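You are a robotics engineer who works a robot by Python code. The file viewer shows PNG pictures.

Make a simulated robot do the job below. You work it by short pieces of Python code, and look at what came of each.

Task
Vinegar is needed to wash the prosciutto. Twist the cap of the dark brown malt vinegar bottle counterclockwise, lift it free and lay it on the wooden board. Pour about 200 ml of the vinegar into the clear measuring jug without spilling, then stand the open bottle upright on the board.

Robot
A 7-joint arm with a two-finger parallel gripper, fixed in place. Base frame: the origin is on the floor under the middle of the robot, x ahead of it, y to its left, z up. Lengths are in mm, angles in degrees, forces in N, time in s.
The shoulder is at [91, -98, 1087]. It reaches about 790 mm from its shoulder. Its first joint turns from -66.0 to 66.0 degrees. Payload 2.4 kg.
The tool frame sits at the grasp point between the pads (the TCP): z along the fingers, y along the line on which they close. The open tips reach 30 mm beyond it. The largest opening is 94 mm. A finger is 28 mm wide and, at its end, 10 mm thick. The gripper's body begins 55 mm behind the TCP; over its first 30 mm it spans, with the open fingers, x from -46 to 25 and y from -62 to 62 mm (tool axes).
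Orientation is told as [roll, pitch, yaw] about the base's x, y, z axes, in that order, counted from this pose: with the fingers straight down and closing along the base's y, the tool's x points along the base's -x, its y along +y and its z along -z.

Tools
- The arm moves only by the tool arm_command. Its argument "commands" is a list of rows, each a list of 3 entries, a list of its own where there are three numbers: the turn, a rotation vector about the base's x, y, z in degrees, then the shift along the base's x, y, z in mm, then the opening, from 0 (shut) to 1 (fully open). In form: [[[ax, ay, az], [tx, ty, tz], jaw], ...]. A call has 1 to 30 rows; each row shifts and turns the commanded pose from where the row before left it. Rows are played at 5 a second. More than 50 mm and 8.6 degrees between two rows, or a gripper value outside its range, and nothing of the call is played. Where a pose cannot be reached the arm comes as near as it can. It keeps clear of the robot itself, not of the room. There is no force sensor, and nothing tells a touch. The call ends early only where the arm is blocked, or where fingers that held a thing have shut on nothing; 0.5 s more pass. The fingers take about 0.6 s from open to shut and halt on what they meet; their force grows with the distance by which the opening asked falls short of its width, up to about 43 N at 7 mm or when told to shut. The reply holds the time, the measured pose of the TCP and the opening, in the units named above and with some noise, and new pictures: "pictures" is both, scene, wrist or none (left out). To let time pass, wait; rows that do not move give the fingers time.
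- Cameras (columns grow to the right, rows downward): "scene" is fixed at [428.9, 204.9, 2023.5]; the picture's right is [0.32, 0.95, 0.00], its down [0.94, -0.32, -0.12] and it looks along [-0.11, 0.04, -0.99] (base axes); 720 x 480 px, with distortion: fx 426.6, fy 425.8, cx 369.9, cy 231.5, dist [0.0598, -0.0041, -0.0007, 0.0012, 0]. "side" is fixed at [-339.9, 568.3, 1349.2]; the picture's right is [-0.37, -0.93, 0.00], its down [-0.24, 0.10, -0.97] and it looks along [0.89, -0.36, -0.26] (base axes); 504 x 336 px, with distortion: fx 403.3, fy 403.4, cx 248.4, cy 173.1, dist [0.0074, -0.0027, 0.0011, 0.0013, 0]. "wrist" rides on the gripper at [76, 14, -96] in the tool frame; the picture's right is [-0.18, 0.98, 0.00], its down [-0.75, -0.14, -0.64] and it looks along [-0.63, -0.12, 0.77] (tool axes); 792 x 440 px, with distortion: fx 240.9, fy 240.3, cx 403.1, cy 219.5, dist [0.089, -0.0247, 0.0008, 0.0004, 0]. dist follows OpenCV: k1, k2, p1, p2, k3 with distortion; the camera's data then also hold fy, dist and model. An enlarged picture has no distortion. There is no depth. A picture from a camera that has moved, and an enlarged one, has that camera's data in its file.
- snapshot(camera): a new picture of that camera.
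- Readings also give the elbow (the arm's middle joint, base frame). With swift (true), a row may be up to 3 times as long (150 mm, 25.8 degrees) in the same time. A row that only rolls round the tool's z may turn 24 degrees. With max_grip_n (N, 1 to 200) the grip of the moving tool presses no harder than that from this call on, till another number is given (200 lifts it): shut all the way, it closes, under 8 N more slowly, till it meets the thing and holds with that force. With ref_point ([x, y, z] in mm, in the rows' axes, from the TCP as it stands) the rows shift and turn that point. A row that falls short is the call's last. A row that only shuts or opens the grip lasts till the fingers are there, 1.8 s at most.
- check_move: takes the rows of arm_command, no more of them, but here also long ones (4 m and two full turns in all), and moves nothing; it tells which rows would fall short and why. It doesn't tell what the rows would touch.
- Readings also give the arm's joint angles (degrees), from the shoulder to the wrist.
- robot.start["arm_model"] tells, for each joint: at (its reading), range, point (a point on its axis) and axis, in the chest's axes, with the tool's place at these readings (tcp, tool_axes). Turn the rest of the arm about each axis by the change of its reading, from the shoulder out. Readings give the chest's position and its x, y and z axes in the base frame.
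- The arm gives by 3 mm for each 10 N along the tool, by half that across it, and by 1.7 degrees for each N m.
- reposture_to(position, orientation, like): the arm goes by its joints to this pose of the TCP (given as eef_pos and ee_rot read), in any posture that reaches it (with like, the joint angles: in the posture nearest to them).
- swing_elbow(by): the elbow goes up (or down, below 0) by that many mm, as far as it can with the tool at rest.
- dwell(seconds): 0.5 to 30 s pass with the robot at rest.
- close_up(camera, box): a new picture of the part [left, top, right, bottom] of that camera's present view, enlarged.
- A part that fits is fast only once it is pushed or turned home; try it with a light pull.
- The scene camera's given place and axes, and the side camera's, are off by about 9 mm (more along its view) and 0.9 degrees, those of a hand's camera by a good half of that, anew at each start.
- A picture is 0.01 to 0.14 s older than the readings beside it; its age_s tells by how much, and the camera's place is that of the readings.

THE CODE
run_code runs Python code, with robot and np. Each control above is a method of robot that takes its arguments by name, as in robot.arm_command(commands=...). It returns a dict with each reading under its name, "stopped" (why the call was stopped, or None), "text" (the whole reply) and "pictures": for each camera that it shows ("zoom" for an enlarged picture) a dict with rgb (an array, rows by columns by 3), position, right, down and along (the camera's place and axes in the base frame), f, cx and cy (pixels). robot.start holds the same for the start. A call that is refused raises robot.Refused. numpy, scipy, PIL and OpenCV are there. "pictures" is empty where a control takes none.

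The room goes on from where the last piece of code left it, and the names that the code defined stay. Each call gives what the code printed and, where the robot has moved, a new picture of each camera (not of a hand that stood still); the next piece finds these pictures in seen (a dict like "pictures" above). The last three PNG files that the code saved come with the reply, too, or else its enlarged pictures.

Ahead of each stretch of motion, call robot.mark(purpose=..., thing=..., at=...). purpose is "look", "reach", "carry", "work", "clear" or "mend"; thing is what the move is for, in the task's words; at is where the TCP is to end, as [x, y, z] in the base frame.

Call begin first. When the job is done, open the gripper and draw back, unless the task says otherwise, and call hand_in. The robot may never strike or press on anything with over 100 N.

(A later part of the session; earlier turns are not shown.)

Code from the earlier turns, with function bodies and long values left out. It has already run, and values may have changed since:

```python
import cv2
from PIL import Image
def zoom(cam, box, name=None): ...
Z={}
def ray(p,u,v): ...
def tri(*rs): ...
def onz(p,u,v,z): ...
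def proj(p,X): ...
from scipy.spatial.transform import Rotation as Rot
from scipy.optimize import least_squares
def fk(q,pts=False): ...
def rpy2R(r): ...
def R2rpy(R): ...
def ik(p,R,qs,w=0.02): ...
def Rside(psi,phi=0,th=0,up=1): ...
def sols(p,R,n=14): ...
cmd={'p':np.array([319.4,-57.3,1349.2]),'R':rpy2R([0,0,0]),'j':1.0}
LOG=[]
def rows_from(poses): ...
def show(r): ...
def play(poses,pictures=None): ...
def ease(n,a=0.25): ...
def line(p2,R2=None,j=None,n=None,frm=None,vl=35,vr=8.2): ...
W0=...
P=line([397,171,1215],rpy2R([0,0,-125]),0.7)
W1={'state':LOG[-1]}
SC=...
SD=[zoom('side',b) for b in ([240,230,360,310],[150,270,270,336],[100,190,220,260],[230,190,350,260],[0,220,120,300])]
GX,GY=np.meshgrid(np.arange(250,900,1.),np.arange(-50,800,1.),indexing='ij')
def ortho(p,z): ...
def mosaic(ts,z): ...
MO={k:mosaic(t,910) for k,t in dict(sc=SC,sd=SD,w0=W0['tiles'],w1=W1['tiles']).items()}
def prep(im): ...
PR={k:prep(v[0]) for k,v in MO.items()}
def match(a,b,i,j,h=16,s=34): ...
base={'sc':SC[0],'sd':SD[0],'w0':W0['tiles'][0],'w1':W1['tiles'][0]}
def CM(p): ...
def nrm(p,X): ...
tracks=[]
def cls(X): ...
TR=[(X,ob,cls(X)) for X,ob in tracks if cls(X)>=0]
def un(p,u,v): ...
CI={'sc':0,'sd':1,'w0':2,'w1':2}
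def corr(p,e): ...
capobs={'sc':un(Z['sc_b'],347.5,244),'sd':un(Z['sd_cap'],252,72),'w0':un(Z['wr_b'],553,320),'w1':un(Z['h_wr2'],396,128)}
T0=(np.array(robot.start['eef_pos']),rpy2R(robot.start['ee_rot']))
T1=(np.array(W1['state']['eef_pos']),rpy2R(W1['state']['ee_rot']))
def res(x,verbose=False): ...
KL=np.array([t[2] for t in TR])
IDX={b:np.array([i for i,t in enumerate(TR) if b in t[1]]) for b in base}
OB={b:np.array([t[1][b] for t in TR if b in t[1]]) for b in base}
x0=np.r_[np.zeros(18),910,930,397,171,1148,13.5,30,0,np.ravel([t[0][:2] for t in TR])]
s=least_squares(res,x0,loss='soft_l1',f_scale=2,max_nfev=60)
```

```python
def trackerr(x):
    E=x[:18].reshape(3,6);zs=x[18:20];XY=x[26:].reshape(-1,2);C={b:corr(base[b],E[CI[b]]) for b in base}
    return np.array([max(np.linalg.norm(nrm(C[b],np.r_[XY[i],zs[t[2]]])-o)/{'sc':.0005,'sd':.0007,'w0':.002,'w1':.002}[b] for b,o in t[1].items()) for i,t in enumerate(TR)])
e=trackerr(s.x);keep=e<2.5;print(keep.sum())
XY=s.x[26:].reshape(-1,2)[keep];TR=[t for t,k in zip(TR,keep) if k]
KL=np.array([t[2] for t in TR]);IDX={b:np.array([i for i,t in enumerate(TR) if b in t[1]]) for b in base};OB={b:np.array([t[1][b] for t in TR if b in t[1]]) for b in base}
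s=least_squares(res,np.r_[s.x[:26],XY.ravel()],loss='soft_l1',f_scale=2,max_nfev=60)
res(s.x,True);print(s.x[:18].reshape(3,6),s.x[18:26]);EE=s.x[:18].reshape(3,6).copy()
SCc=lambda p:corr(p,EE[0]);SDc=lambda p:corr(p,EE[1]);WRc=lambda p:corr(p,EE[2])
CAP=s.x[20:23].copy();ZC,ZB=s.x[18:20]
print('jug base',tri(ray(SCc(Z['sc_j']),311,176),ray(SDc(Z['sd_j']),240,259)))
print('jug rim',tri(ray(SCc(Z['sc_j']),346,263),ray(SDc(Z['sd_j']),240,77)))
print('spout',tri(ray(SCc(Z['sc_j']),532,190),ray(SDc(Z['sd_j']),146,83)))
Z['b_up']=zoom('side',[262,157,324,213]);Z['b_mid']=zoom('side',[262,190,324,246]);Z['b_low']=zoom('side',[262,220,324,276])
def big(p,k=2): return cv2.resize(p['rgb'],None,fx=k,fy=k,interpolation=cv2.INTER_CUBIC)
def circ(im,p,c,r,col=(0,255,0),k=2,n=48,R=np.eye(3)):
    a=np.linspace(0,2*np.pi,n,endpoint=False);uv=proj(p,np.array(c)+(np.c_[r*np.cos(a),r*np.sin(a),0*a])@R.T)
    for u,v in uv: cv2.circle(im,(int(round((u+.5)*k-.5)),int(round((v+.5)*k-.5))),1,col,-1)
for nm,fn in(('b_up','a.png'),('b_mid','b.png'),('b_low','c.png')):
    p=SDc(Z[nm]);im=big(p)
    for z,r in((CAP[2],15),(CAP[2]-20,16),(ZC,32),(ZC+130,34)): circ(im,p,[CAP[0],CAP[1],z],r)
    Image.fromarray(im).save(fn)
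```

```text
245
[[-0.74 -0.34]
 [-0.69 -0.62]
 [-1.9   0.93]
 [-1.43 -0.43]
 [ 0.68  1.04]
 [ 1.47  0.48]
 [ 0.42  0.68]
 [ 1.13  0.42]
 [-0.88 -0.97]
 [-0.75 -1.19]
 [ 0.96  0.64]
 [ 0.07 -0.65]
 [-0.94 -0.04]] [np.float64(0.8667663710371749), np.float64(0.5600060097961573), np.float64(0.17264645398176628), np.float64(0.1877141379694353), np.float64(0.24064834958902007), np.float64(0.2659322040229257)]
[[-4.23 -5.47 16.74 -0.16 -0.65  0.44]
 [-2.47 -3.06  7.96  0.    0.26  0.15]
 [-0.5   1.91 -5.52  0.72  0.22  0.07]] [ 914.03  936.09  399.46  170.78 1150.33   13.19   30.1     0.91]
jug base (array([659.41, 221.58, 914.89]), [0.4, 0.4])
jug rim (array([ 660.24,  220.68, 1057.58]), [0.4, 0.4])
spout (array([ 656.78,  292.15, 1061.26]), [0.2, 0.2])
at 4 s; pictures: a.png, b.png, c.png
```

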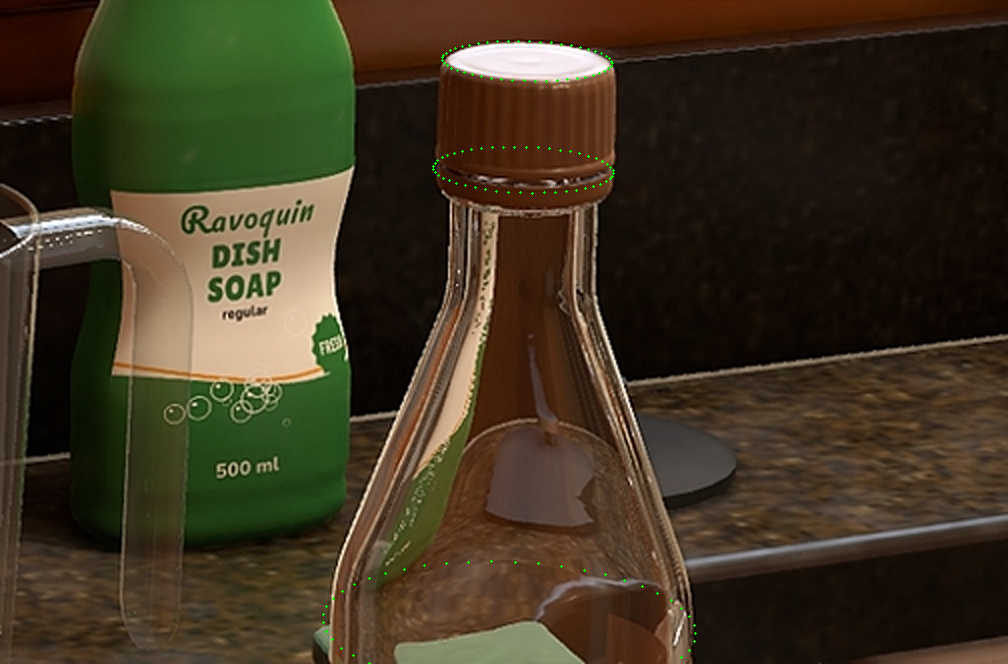

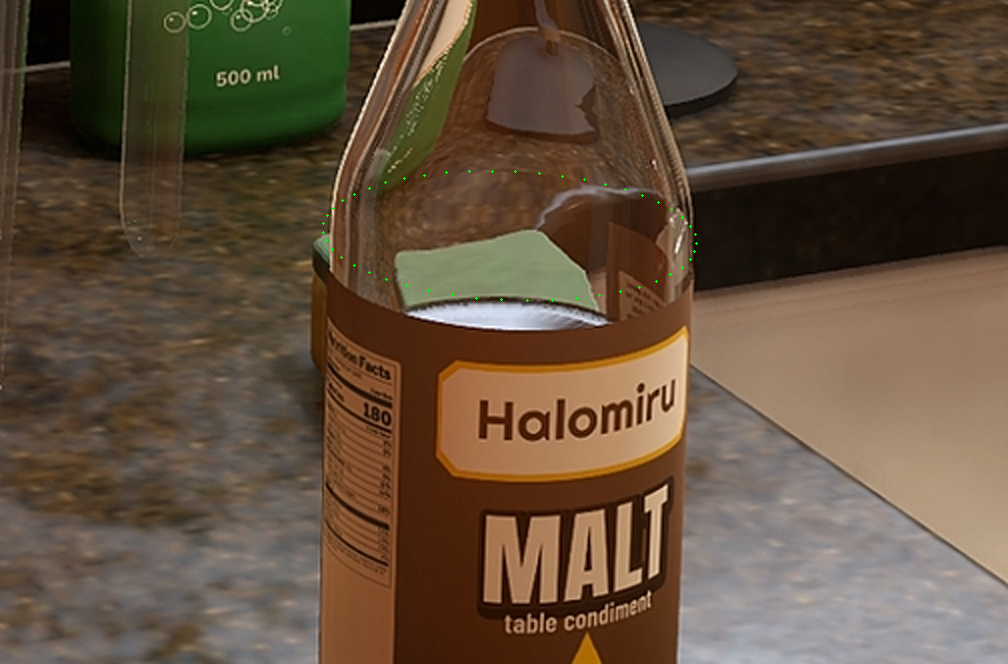

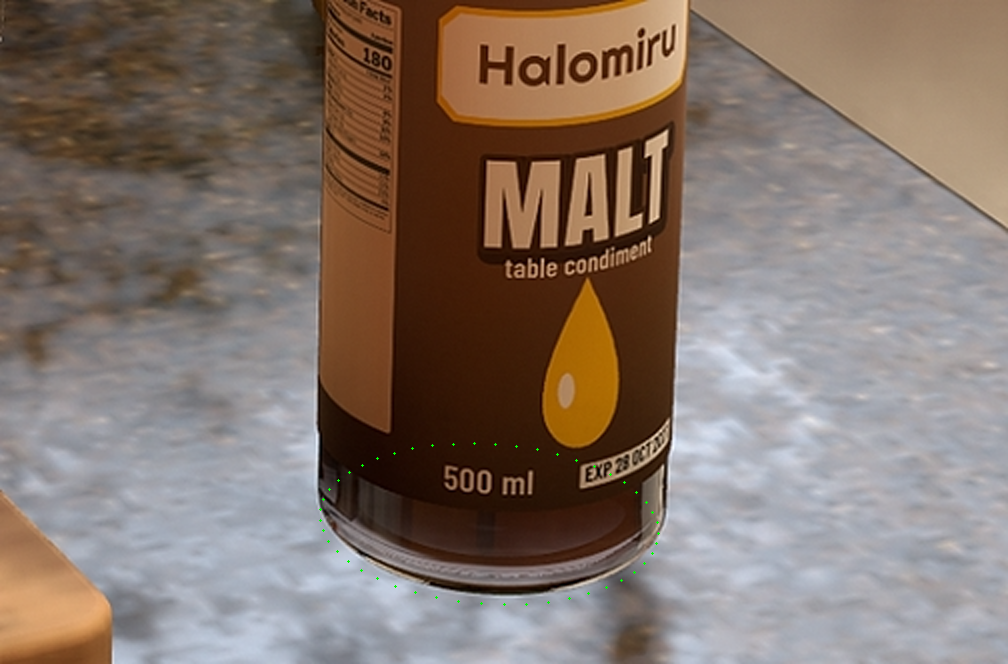

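```python
CX,CY=399.5,170.7
robot.mark(purpose='reach',thing='cap of the malt vinegar bottle',at=[CX,CY,1166])
P=line([CX,CY,1166.3],None,0.52,n=5)
P+=[(P[-1][0],P[-1][1],0.0)]
r=play(P)
Z['g_sd']=zoom('side',[262,145,324,201],'a.png')
Z['g_wr']=zoom('wrist',[330,110,530,240],'b.png')
Z['g_low']=zoom('side',[262,220,324,276],'c.png')
```

```text
t 6.6 pos [398.8, 170.3, 1165.6] rot [0.1, 0.0, -125.2] w 30.5 q [13.3, -50.2, 8.5, 95.7, 0.0, 75.8, 162.0] stopped None | cmd [ 399.5  170.7 1166.3] [   0.    0. -125.]
at 7 s; pictures: scene, wrist, side, a.png, b.png, c.png
```

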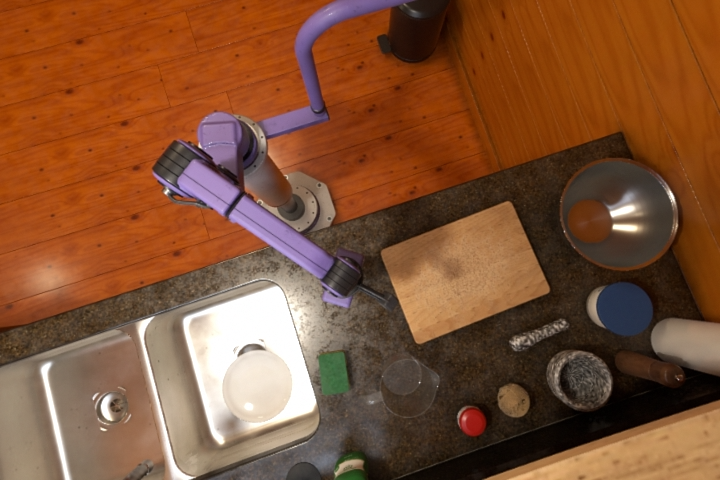

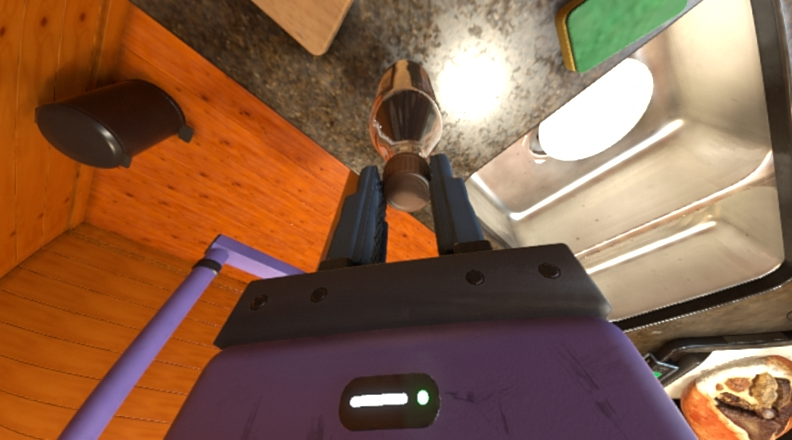

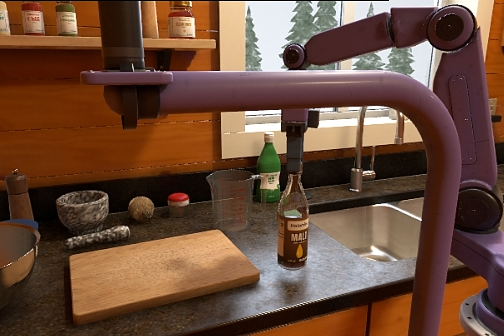

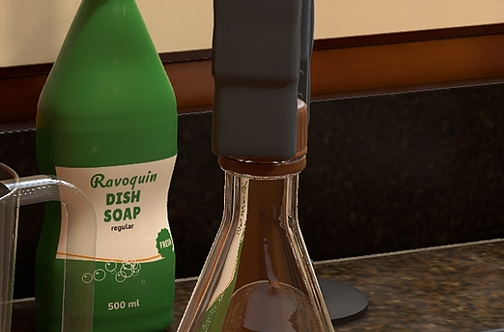

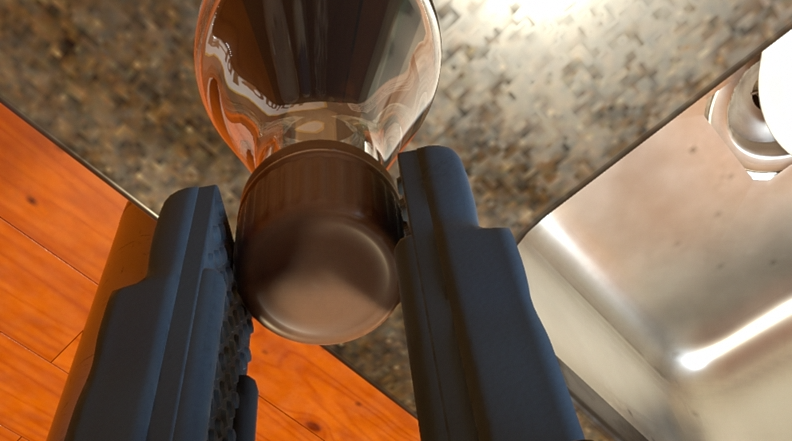

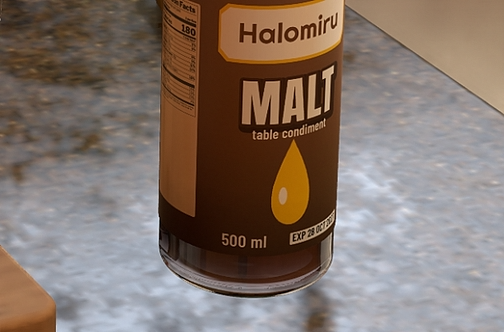

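```python
robot.mark(purpose='work',thing='cap of the malt vinegar bottle',at=[CX,CY,1166])
P=line([CX,CY,1157.3],n=3)
P+=line([CX,CY,1157.3],rpy2R([0,0,-90]),frm=P[-1],n=6)
r=play(P)
Z['t_sd']=zoom('side',[262,145,324,201],'a.png')
Z['t_wr']=zoom('wrist',[330,110,530,240],'b.png')
Z['t_low']=zoom('side',[262,220,324,276],'c.png')
```

```text
t 8.7 pos [398.4, 170.7, 1165.6] rot [0.1, 0.2, -90.8] w 30.5 q [15.2, -52.5, 9.1, 94.9, 0.1, 75.8, 128.0] stopped None | cmd [ 399.5  170.7 1157.3] [  0.   0. -90.]
at 9 s; pictures: scene, wrist, side, a.png, b.png, c.png
```

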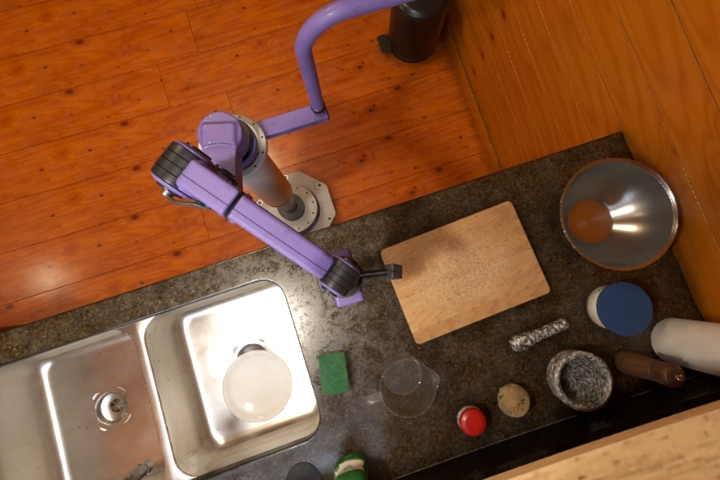

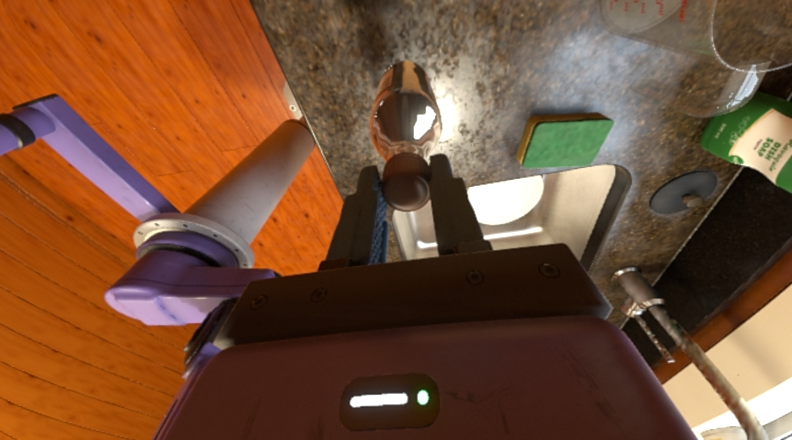

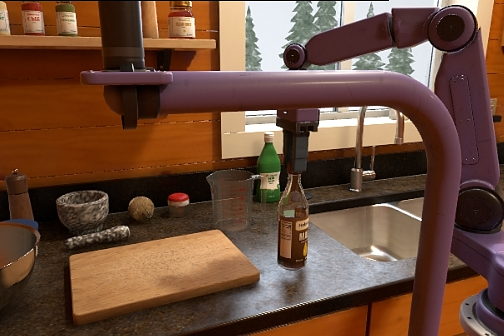

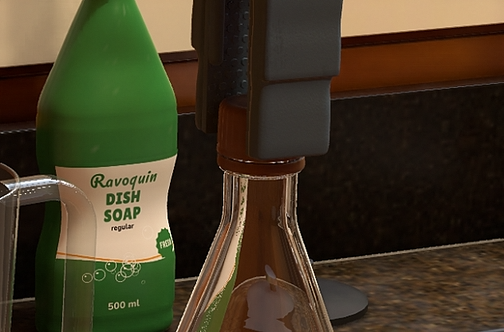

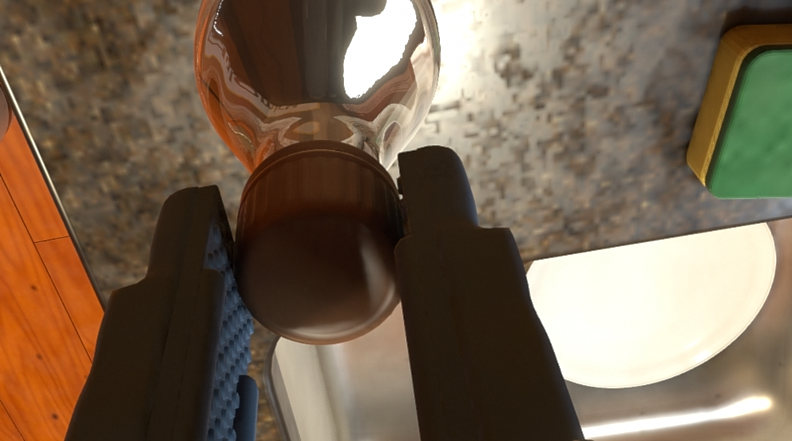

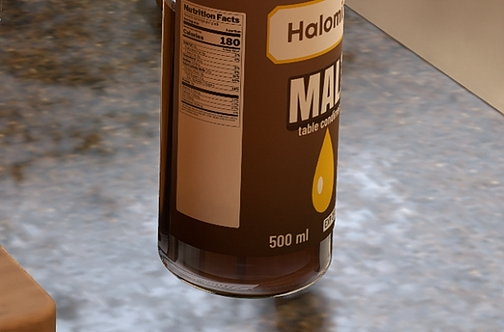

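```python
P=line([CX,CY,1149.8],n=3)
P+=line([CX,CY,1149.8],rpy2R([0,0,-68]),frm=P[-1],n=4)
r=play(P)
Z['t2_sd']=zoom('side',[262,145,324,201],'a.png')
Z['t2_wr']=zoom('wrist',[330,110,530,240],'b.png')
Z['t2_low']=zoom('side',[262,220,324,276],'c.png')
```

```text
t 10.3 pos [400.2, 170.8, 1166.1] rot [0.3, 0.3, -68.7] w 30.4 q [16.3, -53.9, 9.4, 94.5, 0.2, 75.7, 106.3] stopped None | cmd [ 399.5  170.7 1149.8] [  0.   0. -68.]
at 10 s; pictures: scene, wrist, side, a.png, b.png, c.png
```

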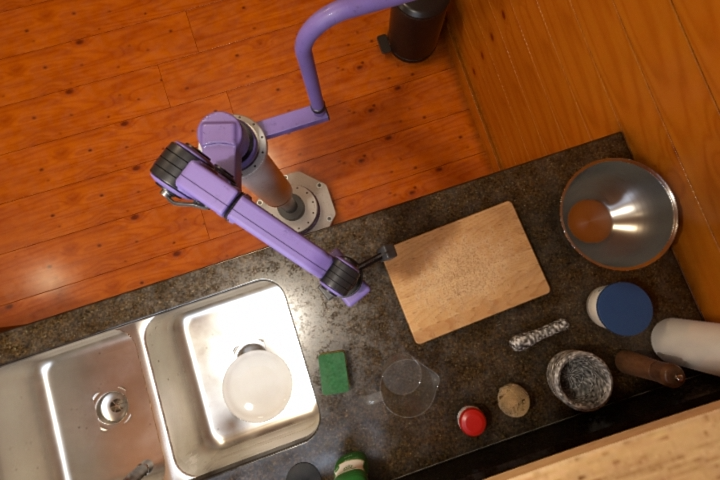

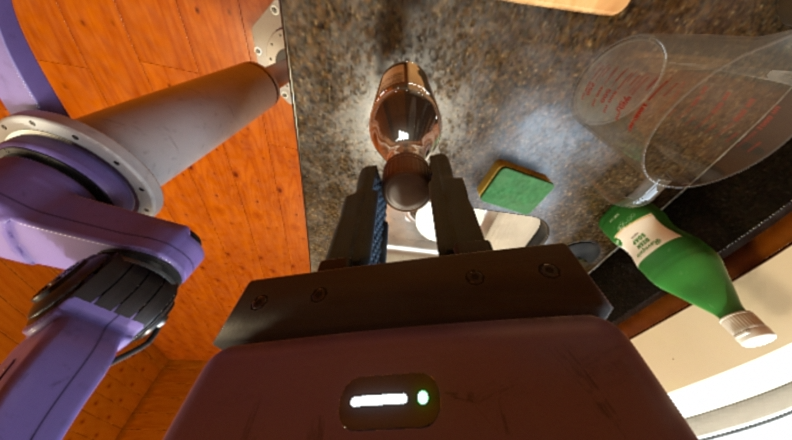

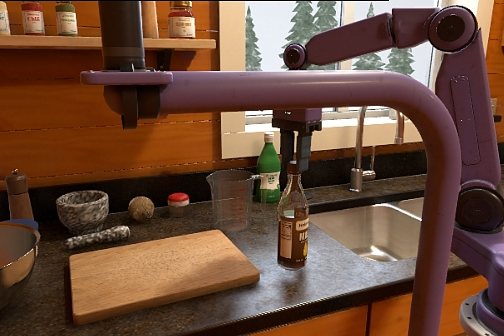

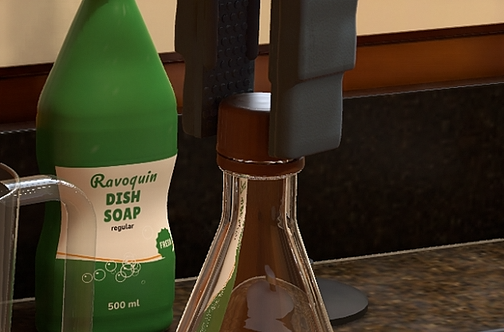

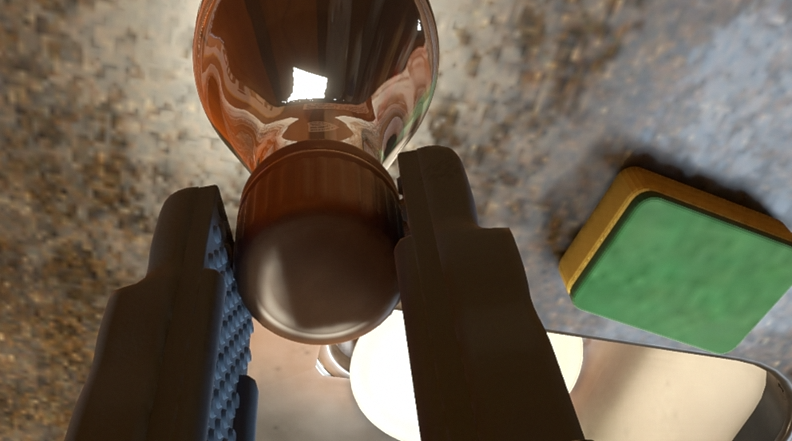

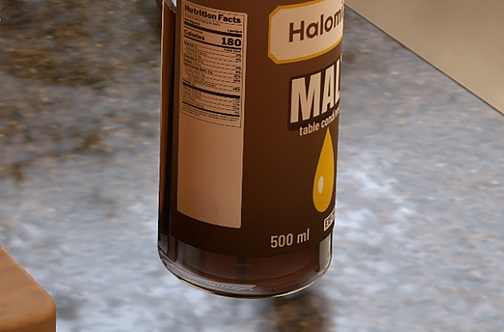

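```python
P=[];yaw=-68;z=1149.8
for dy,dz in [(5,0),(9,0),(10,0),(10,0)]+[(8.4,1.5)]*8+[(12,0),(12,0),(8,0)]:
    yaw+=dy;z+=dz;P.append((np.array([CX,CY,z]),rpy2R([0,0,yaw]),0.))
r=play(P)
Z['t3_sd']=zoom('side',[262,145,324,201],'a.png')
Z['t3_wr']=zoom('wrist',[330,110,530,240],'b.png')
Z['t3_low']=zoom('side',[262,220,324,276],'c.png')
```

```text
t 11.4 pos [400.3, 171.2, 1166.5] rot [0.0, 0.3, -48.6] w 30.4 q [20.0, -58.3, 10.9, 92.5, 0.3, 76.4, 86.9] stopped stopped in row 4: the arm was blocked; the commanded pose is now the measured one | cmd [ 399.5  170.7 1161.8] [ 0.   0.  65.2]
time_s: 11.4
eef_pos: [400.3, 171.2, 1166.5]
ee_rot: [0.0, 0.3, -48.6]
width: 30.4
joint angles: [20.0, -58.3, 10.9, 92.5, 0.3, 76.4, 86.9]
elbow: [189.8, 4.5, 1402.6]
joints allow a turn about the tool's z of: [90.0, -260.0]
chest position: [-0.1, 0.2, 1119.9]
chest axes: [[1.0, 0.0, 0.0], [0.0, 1.0, 0.0], [0.0, 0.0, 1.0]]
stopped in row 4: the arm was blocked; the commanded pose is now the measured one
Traceback (most recent call last):
  File "code14", line 4, in <module>
    r=play(P)
  File "code7", line 20, in play
    print(r['text']);raise RuntimeError('stopped')
                     ^^^^^^^^^^^^^^^^^^^^^^^^^^^^^
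RuntimeError: stopped
at 11 s; pictures: scene, wrist, side
```

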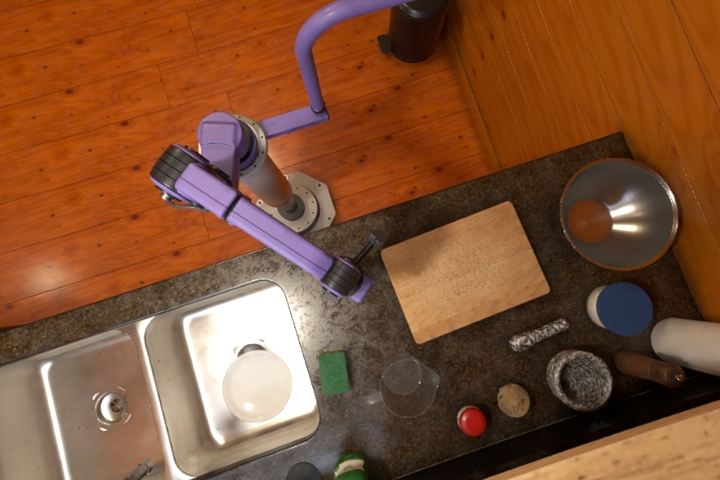

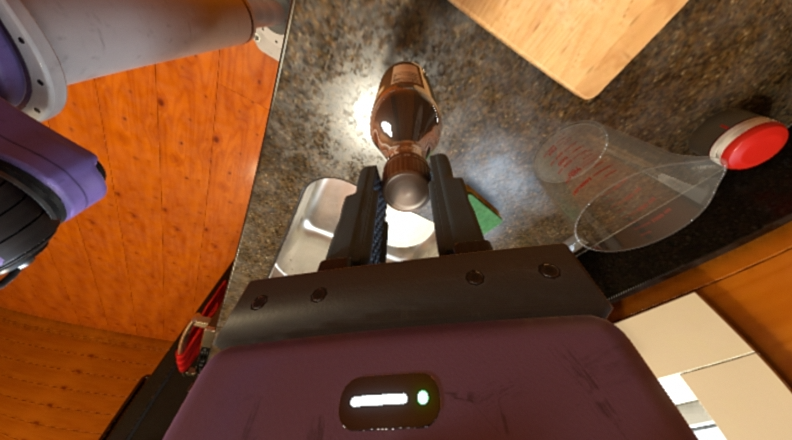

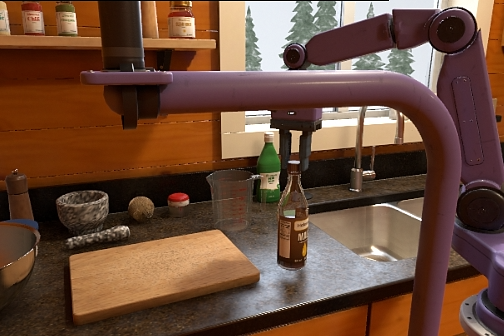

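```python
cmd.update(p=np.array(LOG[-1]['eef_pos']),R=rpy2R(LOG[-1]['ee_rot']))
Z['t3_sd']=zoom('side',[262,145,324,201],'a.png')
Z['t3_wr']=zoom('wrist',[330,110,530,240],'b.png')
Z['t3_low']=zoom('side',[262,220,324,276],'c.png')
Z['t3_jug']=zoom('wrist',[520,110,740,260])
```

```text
at 11 s; pictures: a.png, b.png, c.png
```

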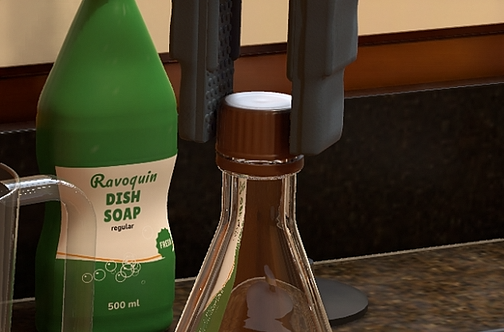

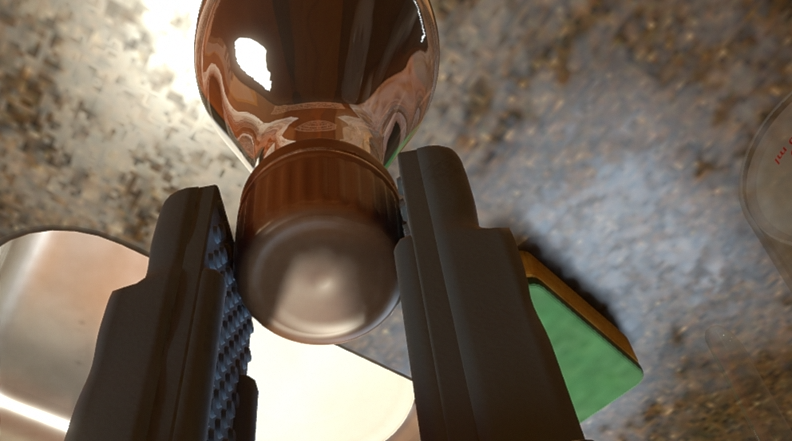

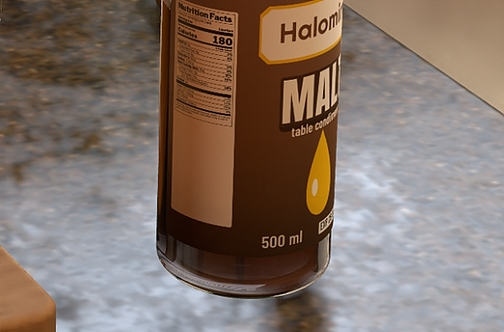

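```python
CX,CY=400.0,171.2
P=[(np.array([CX,CY,1162.5]),rpy2R([0,0.1,-48.6]),0.),(np.array([CX,CY,1159]),rpy2R([0,0,-47]),0.)];yaw=-47;z=1159
for dy,dz in [(6,0),(10,0)]+[(14,0)]*6+[(7,0)]:
    yaw+=dy;z+=dz;P.append((np.array([CX,CY,z]),rpy2R([0,0,yaw]),0.))
r=play(P)
Z['t4_sd']=zoom('side',[262,145,324,201],'a.png')
Z['t4_wr']=zoom('wrist',[330,110,530,240],'b.png')
Z['t4_low']=zoom('side',[262,220,324,276],'c.png')
```

```text
t 14.0 pos [397.9, 171.0, 1168.1] rot [-0.1, -0.1, 59.8] w 30.4 q [23.8, -63.0, 12.5, 90.2, -0.1, 77.2, -20.6] stopped None | cmd [ 400.   171.2 1159. ] [ 0.  0. 60.]
at 14 s; pictures: scene, wrist, side, a.png, b.png, c.png
```

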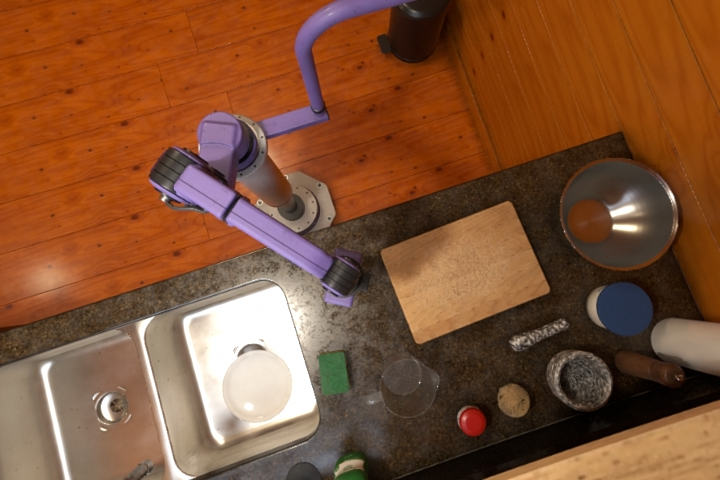

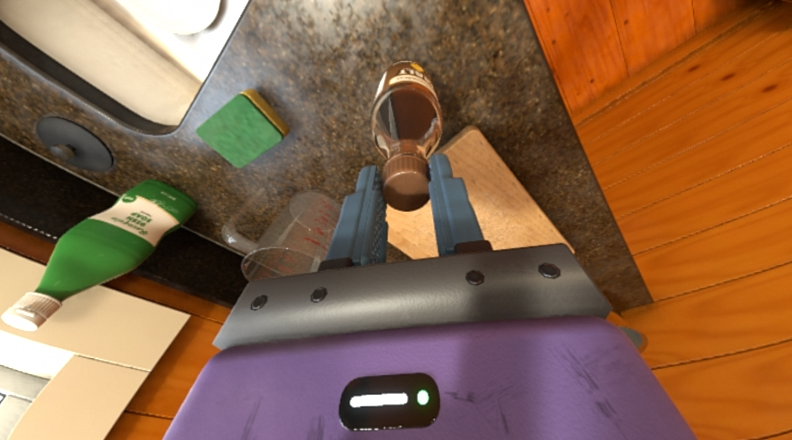

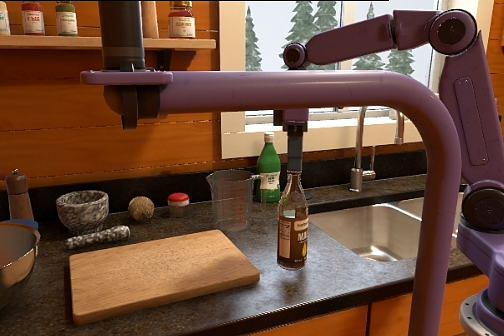

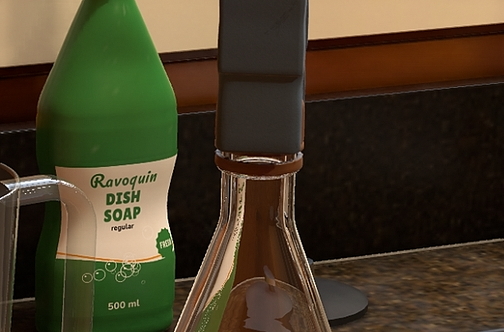

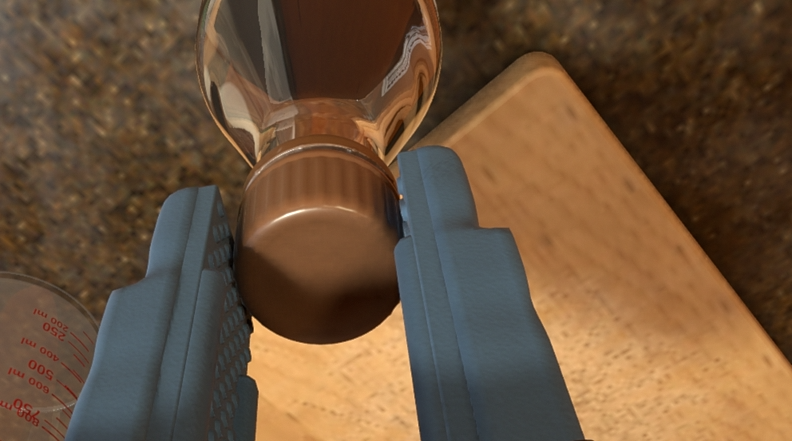

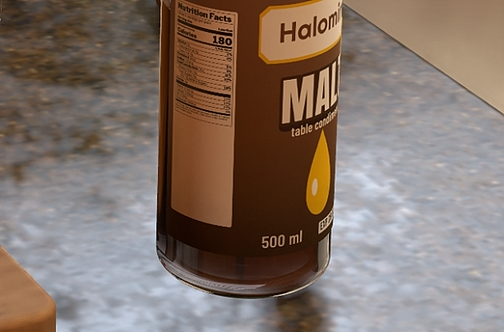

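```python
CX,CY=399.5,171.0
P=[];yaw=60;z=1159
for dy,dz in [(5,3),(8.4,4)]+[(13,0)]+[(16,0)]*7+[(9,0)]:
    yaw+=dy;z+=dz;P.append((np.array([CX,CY,z]),rpy2R([0,0,yaw]),0.))
print(yaw,robot.check_move(commands=rows_from(P))['text'])
r=play(P)
Z['t5_sd']=zoom('side',[262,145,324,201],'a.png')
Z['t5_wr']=zoom('wrist',[330,110,530,240],'b.png')
Z['t5_low']=zoom('side',[262,220,324,276],'c.png')
```

```text
207.4 every row is in reach
t 16.6 pos [399.1, 171.7, 1168.7] rot [-0.1, 0.1, -152.9] w 30.4 q [28.1, -67.9, 14.2, 87.5, 0.1, 78.2, -167.3] stopped None | cmd [ 399.5  171.  1166. ] [   0.     0.  -152.6]
at 17 s; pictures: scene, wrist, side, a.png, b.png, c.png
```

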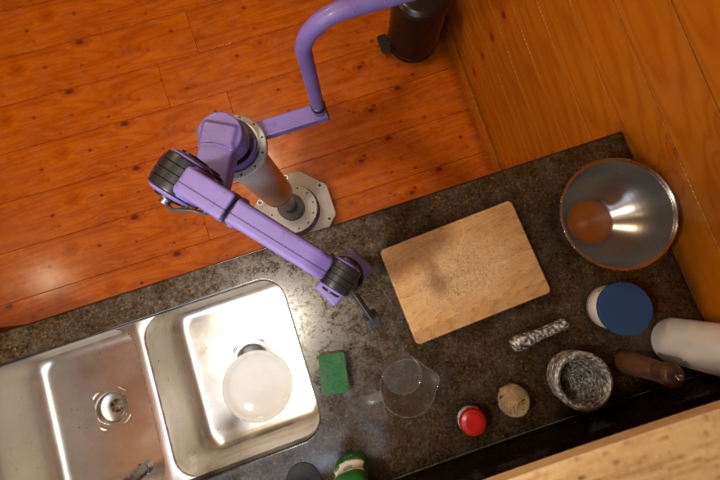

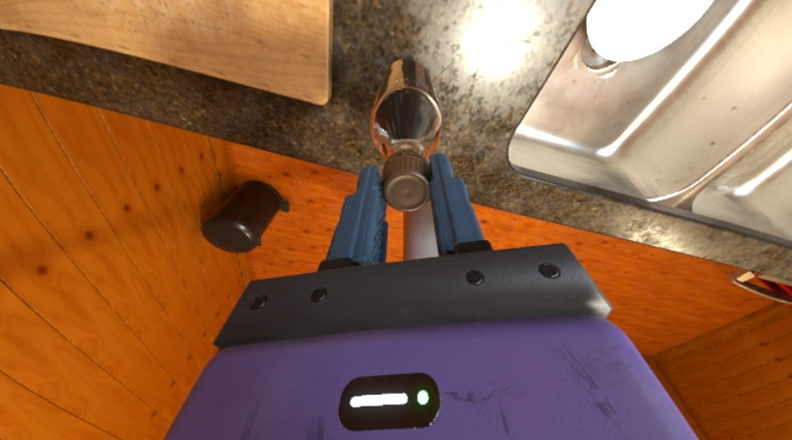

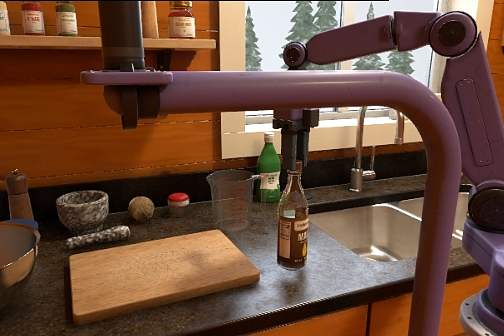

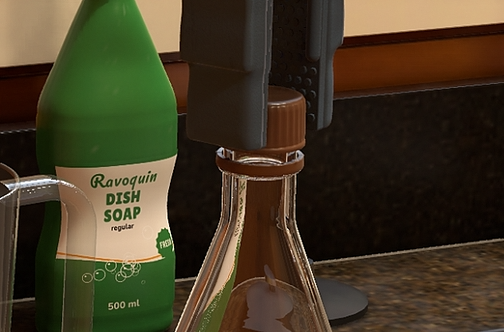

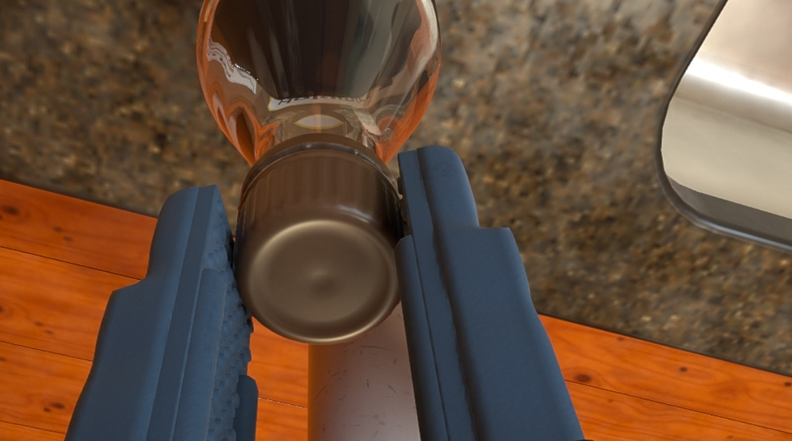

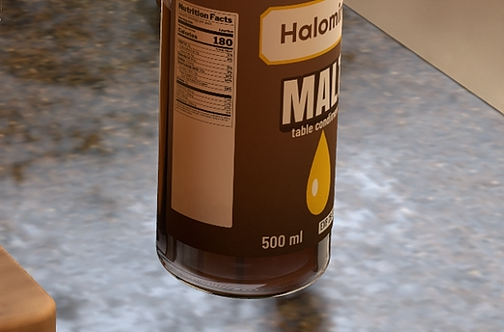

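```python
robot.mark(purpose='work',thing='cap of the malt vinegar bottle',at=[CX,CY,1178])
r=play(line([CX,171.5,1178],n=3))
Z['t6_sd']=zoom('side',[262,145,324,201],'a.png')
Z['t6_wr']=zoom('wrist',[330,110,530,240],'b.png')
Z['t6_low']=zoom('side',[262,220,324,276],'c.png')
```

```text
t 17.6 pos [398.5, 171.7, 1177.6] rot [0.1, -0.3, -152.8] w 30.4 q [27.4, -67.3, 13.9, 86.1, -0.1, 80.3, -167.4] stopped None | cmd [ 399.5  171.5 1178. ] [   0.     0.  -152.6]
at 18 s; pictures: scene, wrist, side, a.png, b.png, c.png
```

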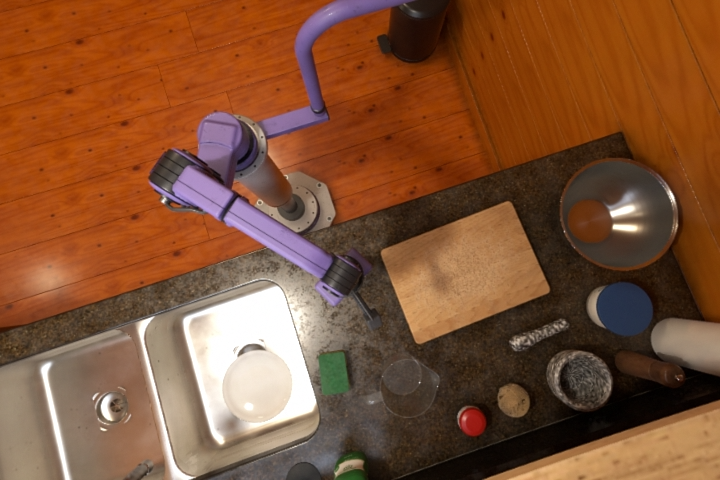

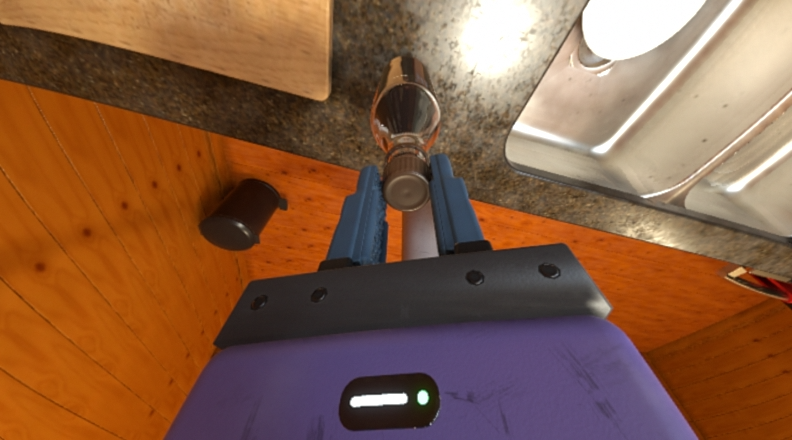

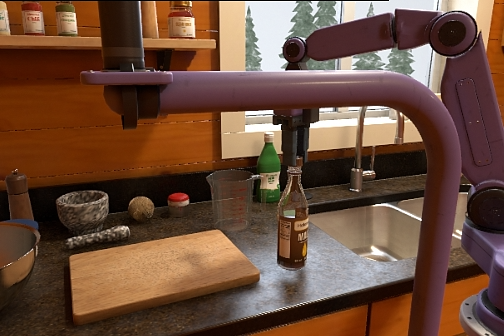

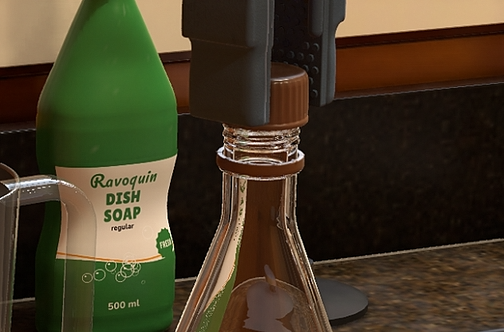

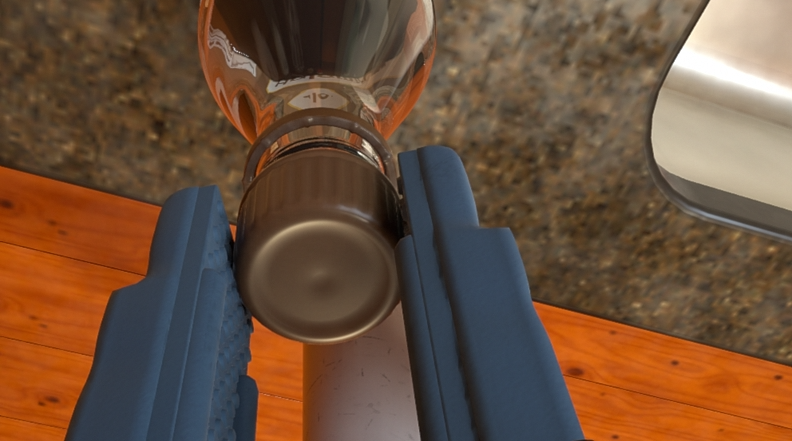

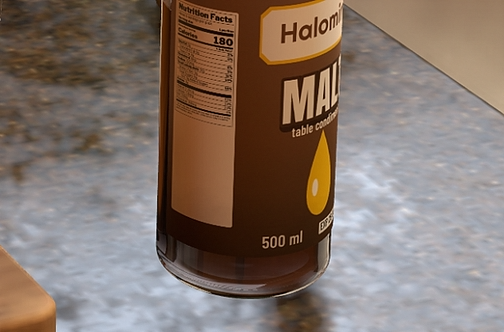

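```python
for uv in((98,184),(205,461),(599,307),(486,36)): print(onz(SCc(Z['sc_board']),*uv,ZB))
from scipy.interpolate import BSpline
def curve(ctrl,n,a=0.25):
    c=np.array(ctrl,float);k=min(3,len(c)-1);t=np.r_[[0]*k,np.linspace(0,1,len(c)-k+1),[1]*k]
    X=BSpline(t,c,k)(np.linspace(0,1,800));L=np.r_[0,np.cumsum(np.linalg.norm(np.diff(X,axis=0),axis=1))]
    return np.stack([np.interp(ease(n,a)*L[-1],L,X[:,i]) for i in range(3)],1)
def sched(n,i0,i1,a=0.15): return np.r_[np.zeros(i0),ease(i1-i0,a),np.ones(n-i1)]
BOT=np.array([399.2,171.3]);JUG=np.array([660.,221.]);RIM=1058.
def box(x,y,z,d=9): return np.array(np.meshgrid(*[np.linspace(a,b,max(2,int((b-a)/d)+1)) for a,b in(x,y,z)])).reshape(3,-1).T
BODY=np.vstack([box((-46,28),(-66,66),(-85,-55)),box((-46,35),(-72,72),(-135,-85)),box((-48,48),(-48,48),(-240,-135)),box((58,112),(-8,42),(-140,-80)),box((40,100),(0,28),(-160,-130))])
def hand_pts(j,wmin=0):
    w=max(j*94,wmin)/2;return np.vstack([box((-14,14),(w,w+16),(-55,30),6),box((-14,14),(-w-16,-w),(-55,30),6)])
def d_bottle(X,c=None,z0=None):
    c=BOT if c is None else c;z0=ZC if z0 is None else z0
    h=X[:,2]-z0;rr=np.interp(h,[0,140,192,235],[33.5,33.5,15,15]);dr=np.linalg.norm(X[:,:2]-c,axis=1)-rr
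    return np.where(h>235,np.hypot(np.maximum(dr,0),h-235),dr).min()
def d_jug(X):
    dr=np.minimum(np.linalg.norm(X[:,:2]-JUG,axis=1)-61,np.hypot(X[:,0]-660,X[:,1]-np.clip(X[:,1],125,282))-14);h=X[:,2]-RIM-2
    return np.where(h>0,np.hypot(np.maximum(dr,0),h),dr).min()
def sim(P,q=None,pr=True):
    q=np.array(LOG[-1]['joint angles']) if q is None else q
    for i,(p,R,j) in enumerate(P):
        q,e=ik(p,R,q,0.02);_,_,J=fk(q,True)
        arm=np.linspace(J[4],J[5],12);B=BODY@R.T+p;F=hand_pts(j)@R.T+p
        if pr: print(i,np.round(p),np.round(q),round(e,1),'bottle: body %.0f fing %.0f arm %.0f jug %.0f lowz %.0f'%(d_bottle(B),d_bottle(F),d_bottle(arm)-50,d_jug(np.vstack([B,F])),B[:,2].min()))
    return q
CAPXY=[410,385]
n=26
X=curve([cmd['p'],[399.5,171.5,1205],[400,185,1225],[408,340,1200],[*CAPXY,1100],[*CAPXY,969]],n,0.3)
yw=207.4+(45-207.4)*sched(n,3,25,0.12)
PC=[(X[i],rpy2R([0,0,yw[i]]),0.) for i in range(n)]
rw=rows_from(PC);print(max(np.linalg.norm(a[0]) for a in rw),max(np.linalg.norm(a[1]) for a in rw))
qc=sim(PC);print(robot.check_move(commands=rw)['text'])
RG=Rside(90,8);GP=np.array([BOT[0],BOT[1]-4,ZC+85])
n=30
X=curve([PC[-1][0],[*CAPXY,1080],[408,370,1230],[400,170,1245],[399,75,1170],[399,75,1020],[399,110,ZC+90],GP],n,0.2)
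sr=sched(n,3,23);rv=Rot.from_matrix(RG@PC[-1][1].T).as_rotvec();print(np.degrees(np.linalg.norm(rv)))
PA=[(X[i],Rot.from_rotvec(rv*sr[i]).as_matrix()@PC[-1][1],min(1,0.55+0.05*i)) for i in range(n)]
qa=sim(PA,qc)
```

```text
[356.73 268.46 936.09]
[598.14 279.74 936.09]
[583.33 630.55 936.09]
[340.32 621.31 936.09]
8.367213114754147 22.694522406118896
0 [ 400.  172. 1179.] [  27.  -67.   14.   86.    0.   80. -168.] 0.0 bottle: body 85 fing 0 arm 178 jug 207 lowz 1234
1 [ 400.  172. 1184.] [  27.  -67.   14.   85.    0.   81. -168.] 0.0 bottle: body 90 fing 5 arm 183 jug 209 lowz 1239
2 [ 400.  172. 1191.] [  27.  -66.   14.   84.    0.   83. -168.] 0.0 bottle: body 97 fing 12 arm 190 jug 212 lowz 1246
3 [ 400.  175. 1201.] [  26.  -66.   13.   82.    0.   85. -166.] 0.0 bottle: body 107 fing 22 arm 200 jug 216 lowz 1256
4 [ 400.  183. 1211.] [  24.  -65.   14.   79.    0.   87. -160.] 0.0 bottle: body 117 fing 32 arm 210 jug 221 lowz 1266
5 [ 401.  198. 1215.] [  22.  -63.   15.   76.    0.   88. -151.] 0.0 bottle: body 121 fing 36 arm 214 jug 222 lowz 1270
6 [ 402.  217. 1216.] [  19.  -62.   17.   74.    0.   89. -141.] 0.0 bottle: body 122 fing 40 arm 216 jug 222 lowz 1271
7 [ 403.  239. 1214.] [  16.  -61.   19.   71.    0.   90. -131.] 0.0 bottle: body 120 fing 51 arm 215 jug 221 lowz 1269
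8 [ 404.  261. 1209.] [  13.  -60.   21.   69.    0.   90. -121.] 0.0 bottle: body 116 fing 65 arm 212 jug 219 lowz 1264
9 [ 405.  283. 1203.] [  10.  -58.   24.   67.    0.   90. -111.] 0.0 bottle: body 112 fing 81 arm 208 jug 217 lowz 1258
10 [ 406.  304. 1193.] [   8.  -57.   26.   65.    0.   89. -102.] 0.0 bottle: body 109 fing 98 arm 203 jug 216 lowz 1248
11 [ 407.  323. 1181.] [  5. -56.  29.  63.   0.  88. -92.] 0.0 bottle: body 110 fing 116 arm 196 jug 215 lowz 1236
12 [ 408.  340. 1166.] [  3. -55.  31.  63.   0.  86. -83.] 0.0 bottle: body 114 fing 132 arm 188 jug 213 lowz 1221
13 [ 409.  353. 1148.] [  2. -55.  33.  63.   0.  84. -74.] 0.0 bottle: body 101 fing 146 arm 180 jug 209 lowz 1203
14 [ 409.  363. 1128.] [  2. -55.  35.  64.   0.  81. -65.] 0.0 bottle: body 86 fing 154 arm 170 jug 201 lowz 1183
15 [ 409.  371. 1106.] [  1. -55.  37.  66.   0.  77. -56.] 0.0 bottle: body 75 fing 156 arm 160 jug 196 lowz 1161
16 [ 410.  376. 1084.] [  1. -55.  39.  67.   0.  74. -47.] 0.0 bottle: body 74 fing 155 arm 150 jug 185 lowz 1139
17 [ 410.  380. 1062.] [  1. -56.  41.  69.   0.  71. -39.] 0.0 bottle: body 81 fing 160 arm 139 jug 175 lowz 1117
18 [ 410.  382. 1040.] [  1. -56.  42.  70.   0.  67. -30.] 0.0 bottle: body 84 fing 163 arm 129 jug 169 lowz 1095
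19 [ 410.  384. 1021.] [  1. -56.  44.  72.   0.  64. -22.] 0.0 bottle: body 85 fing 163 arm 121 jug 165 lowz 1076
20 [ 410.  384. 1005.] [  1. -56.  45.  73.   0.  62. -13.] 0.0 bottle: body 87 fing 162 arm 114 jug 164 lowz 1060
21 [410. 385. 992.] [  1. -55.  46.  74.   0.  60.  -5.] 0.0 bottle: body 93 fing 161 arm 109 jug 167 lowz 1047
22 [410. 385. 982.] [  1. -55.  47.  74.   0.  58.   3.] 0.0 bottle: body 102 fing 160 arm 105 jug 165 lowz 1037
23 [410. 385. 975.] [  1. -55.  48.  75.   0.  57.   8.] 0.0 bottle: body 107 fing 159 arm 103 jug 161 lowz 1030
24 [410. 385. 970.] [  1. -55.  48.  75.   0.  57.   9.] 0.0 bottle: body 110 fing 159 arm 101 jug 160 lowz 1025
25 [410. 385. 969.] [  1. -55.  49.  75.   0.  57.   9.] 0.0 bottle: body 109 fing 159 arm 100 jug 160 lowz 1024
every row is in reach
146.42596744421385
0 [410. 385. 972.] [  1. -55.  48.  75.   0.  57.   9.] 0.0 bottle: body 110 fing 143 arm 101 jug 160 lowz 1027
1 [410. 385. 979.] [  0. -55.  47.  75.   0.  58.   9.] 0.0 bottle: body 112 fing 142 arm 104 jug 160 lowz 1034
2 [410. 385. 992.] [  0. -55.  46.  74.   0.  60.   9.] 0.0 bottle: body 116 fing 141 arm 110 jug 161 lowz 1047
3 [ 410.  385. 1010.] [ -0. -54.  45.  73.   1.  63.   9.] 0.0 bottle: body 121 fing 138 arm 116 jug 161 lowz 1064
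4 [ 410.  384. 1034.] [ -0. -52.  43.  71.   4.  67.  10.] 0.0 bottle: body 122 fing 134 arm 122 jug 160 lowz 1083
5 [ 410.  382. 1062.] [ -1. -49.  41.  68.   9.  73.  12.] 0.0 bottle: body 116 fing 129 arm 129 jug 158 lowz 1104
6 [ 409.  379. 1093.] [ -1. -46.  40.  65.  15.  79.  15.] 0.0 bottle: body 108 fing 124 arm 136 jug 158 lowz 1126
7 [ 409.  374. 1123.] [ -1. -44.  38.  62.  20.  84.  19.] 0.0 bottle: body 104 fing 124 arm 144 jug 163 lowz 1147
8 [ 409.  365. 1153.] [ -1. -41.  36.  61.  26.  88.  24.] 0.0 bottle: body 104 fing 113 arm 153 jug 171 lowz 1167
9 [ 408.  351. 1181.] [  1. -39.  34.  61.  31.  91.  28.] 0.0 bottle: body 101 fing 102 arm 162 jug 182 lowz 1185
10 [ 407.  331. 1204.] [  3. -38.  31.  64.  37.  93.  32.] 0.0 bottle: body 97 fing 91 arm 170 jug 193 lowz 1199
11 [ 406.  305. 1220.] [  7. -38.  27.  69.  42.  93.  35.] 0.0 bottle: body 84 fing 74 arm 175 jug 204 lowz 1207
12 [ 404.  275. 1230.] [ 11. -37.  23.  75.  47.  93.  36.] 0.0 bottle: body 69 fing 57 arm 176 jug 216 lowz 1209
13 [ 403.  245. 1234.] [ 15. -37.  20.  82.  51.  93.  37.] 0.0 bottle: body 61 fing 46 arm 174 jug 223 lowz 1206
14 [ 402.  214. 1234.] [ 19. -36.  18.  89.  56.  93.  37.] 0.0 bottle: body 63 fing 41 arm 174 jug 222 lowz 1200
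15 [ 401.  183. 1229.] [ 22. -35.  16.  95.  59.  93.  37.] 0.0 bottle: body 74 fing 42 arm 178 jug 215 lowz 1191
16 [ 400.  154. 1220.] [ 26. -33.  15. 102.  63.  92.  37.] 0.0 bottle: body 85 fing 42 arm 186 jug 208 lowz 1178
17 [ 400.  127. 1204.] [ 29. -32.  15. 108.  66.  92.  36.] 0.0 bottle: body 99 fing 47 arm 196 jug 205 lowz 1161
18 [ 399.  105. 1182.] [ 32. -30.  17. 114.  69.  91.  34.] 0.0 bottle: body 112 fing 42 arm 206 jug 194 lowz 1139
19 [ 399.   90. 1155.] [ 34. -29.  20. 120.  73.  89.  31.] 0.0 bottle: body 121 fing 46 arm 214 jug 182 lowz 1113
20 [ 399.   81. 1125.] [ 35. -28.  24. 125.  76.  87.  27.] 0.0 bottle: body 125 fing 55 arm 220 jug 173 lowz 1085
21 [ 399.   78. 1095.] [ 36. -28.  29. 128.  79.  86.  22.] 0.0 bottle: body 122 fing 55 arm 223 jug 169 lowz 1056
22 [ 399.   79. 1064.] [ 36. -28.  36. 128.  80.  84.  16.] 0.0 bottle: body 116 fing 45 arm 218 jug 166 lowz 1026
23 [ 399.   86. 1034.] [ 35. -28.  42. 127.  82.  83.  11.] 0.0 bottle: body 105 fing 37 arm 200 jug 162 lowz 996
24 [ 399.  105. 1012.] [ 33. -29.  46. 127.  85.  83.   7.] 0.0 bottle: body 84 fing 25 arm 179 jug 154 lowz 975
25 [ 399.  126. 1005.] [ 30. -30.  47. 127.  89.  82.   5.] 0.0 bottle: body 62 fing 15 arm 157 jug 147 lowz 967
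26 [ 399.  144. 1002.] [ 28. -31.  48. 128.  92.  82.   4.] 0.0 bottle: body 44 fing 13 arm 140 jug 142 lowz 964
27 [ 399.  157. 1000.] [ 27. -31.  48. 128.  94.  82.   4.] 0.0 bottle: body 31 fing 13 arm 127 jug 139 lowz 962
28 [399. 165. 999.] [ 26. -32.  48. 128.  95.  82.   4.] 0.0 bottle: body 24 fing 13 arm 119 jug 138 lowz 961
29 [399. 167. 999.] [ 26. -32.  49. 128.  96.  82.   4.] 0.0 bottle: body 21 fing 14 arm 117 jug 138 lowz 961
at 18 s; pictures: scene, wrist, side
```

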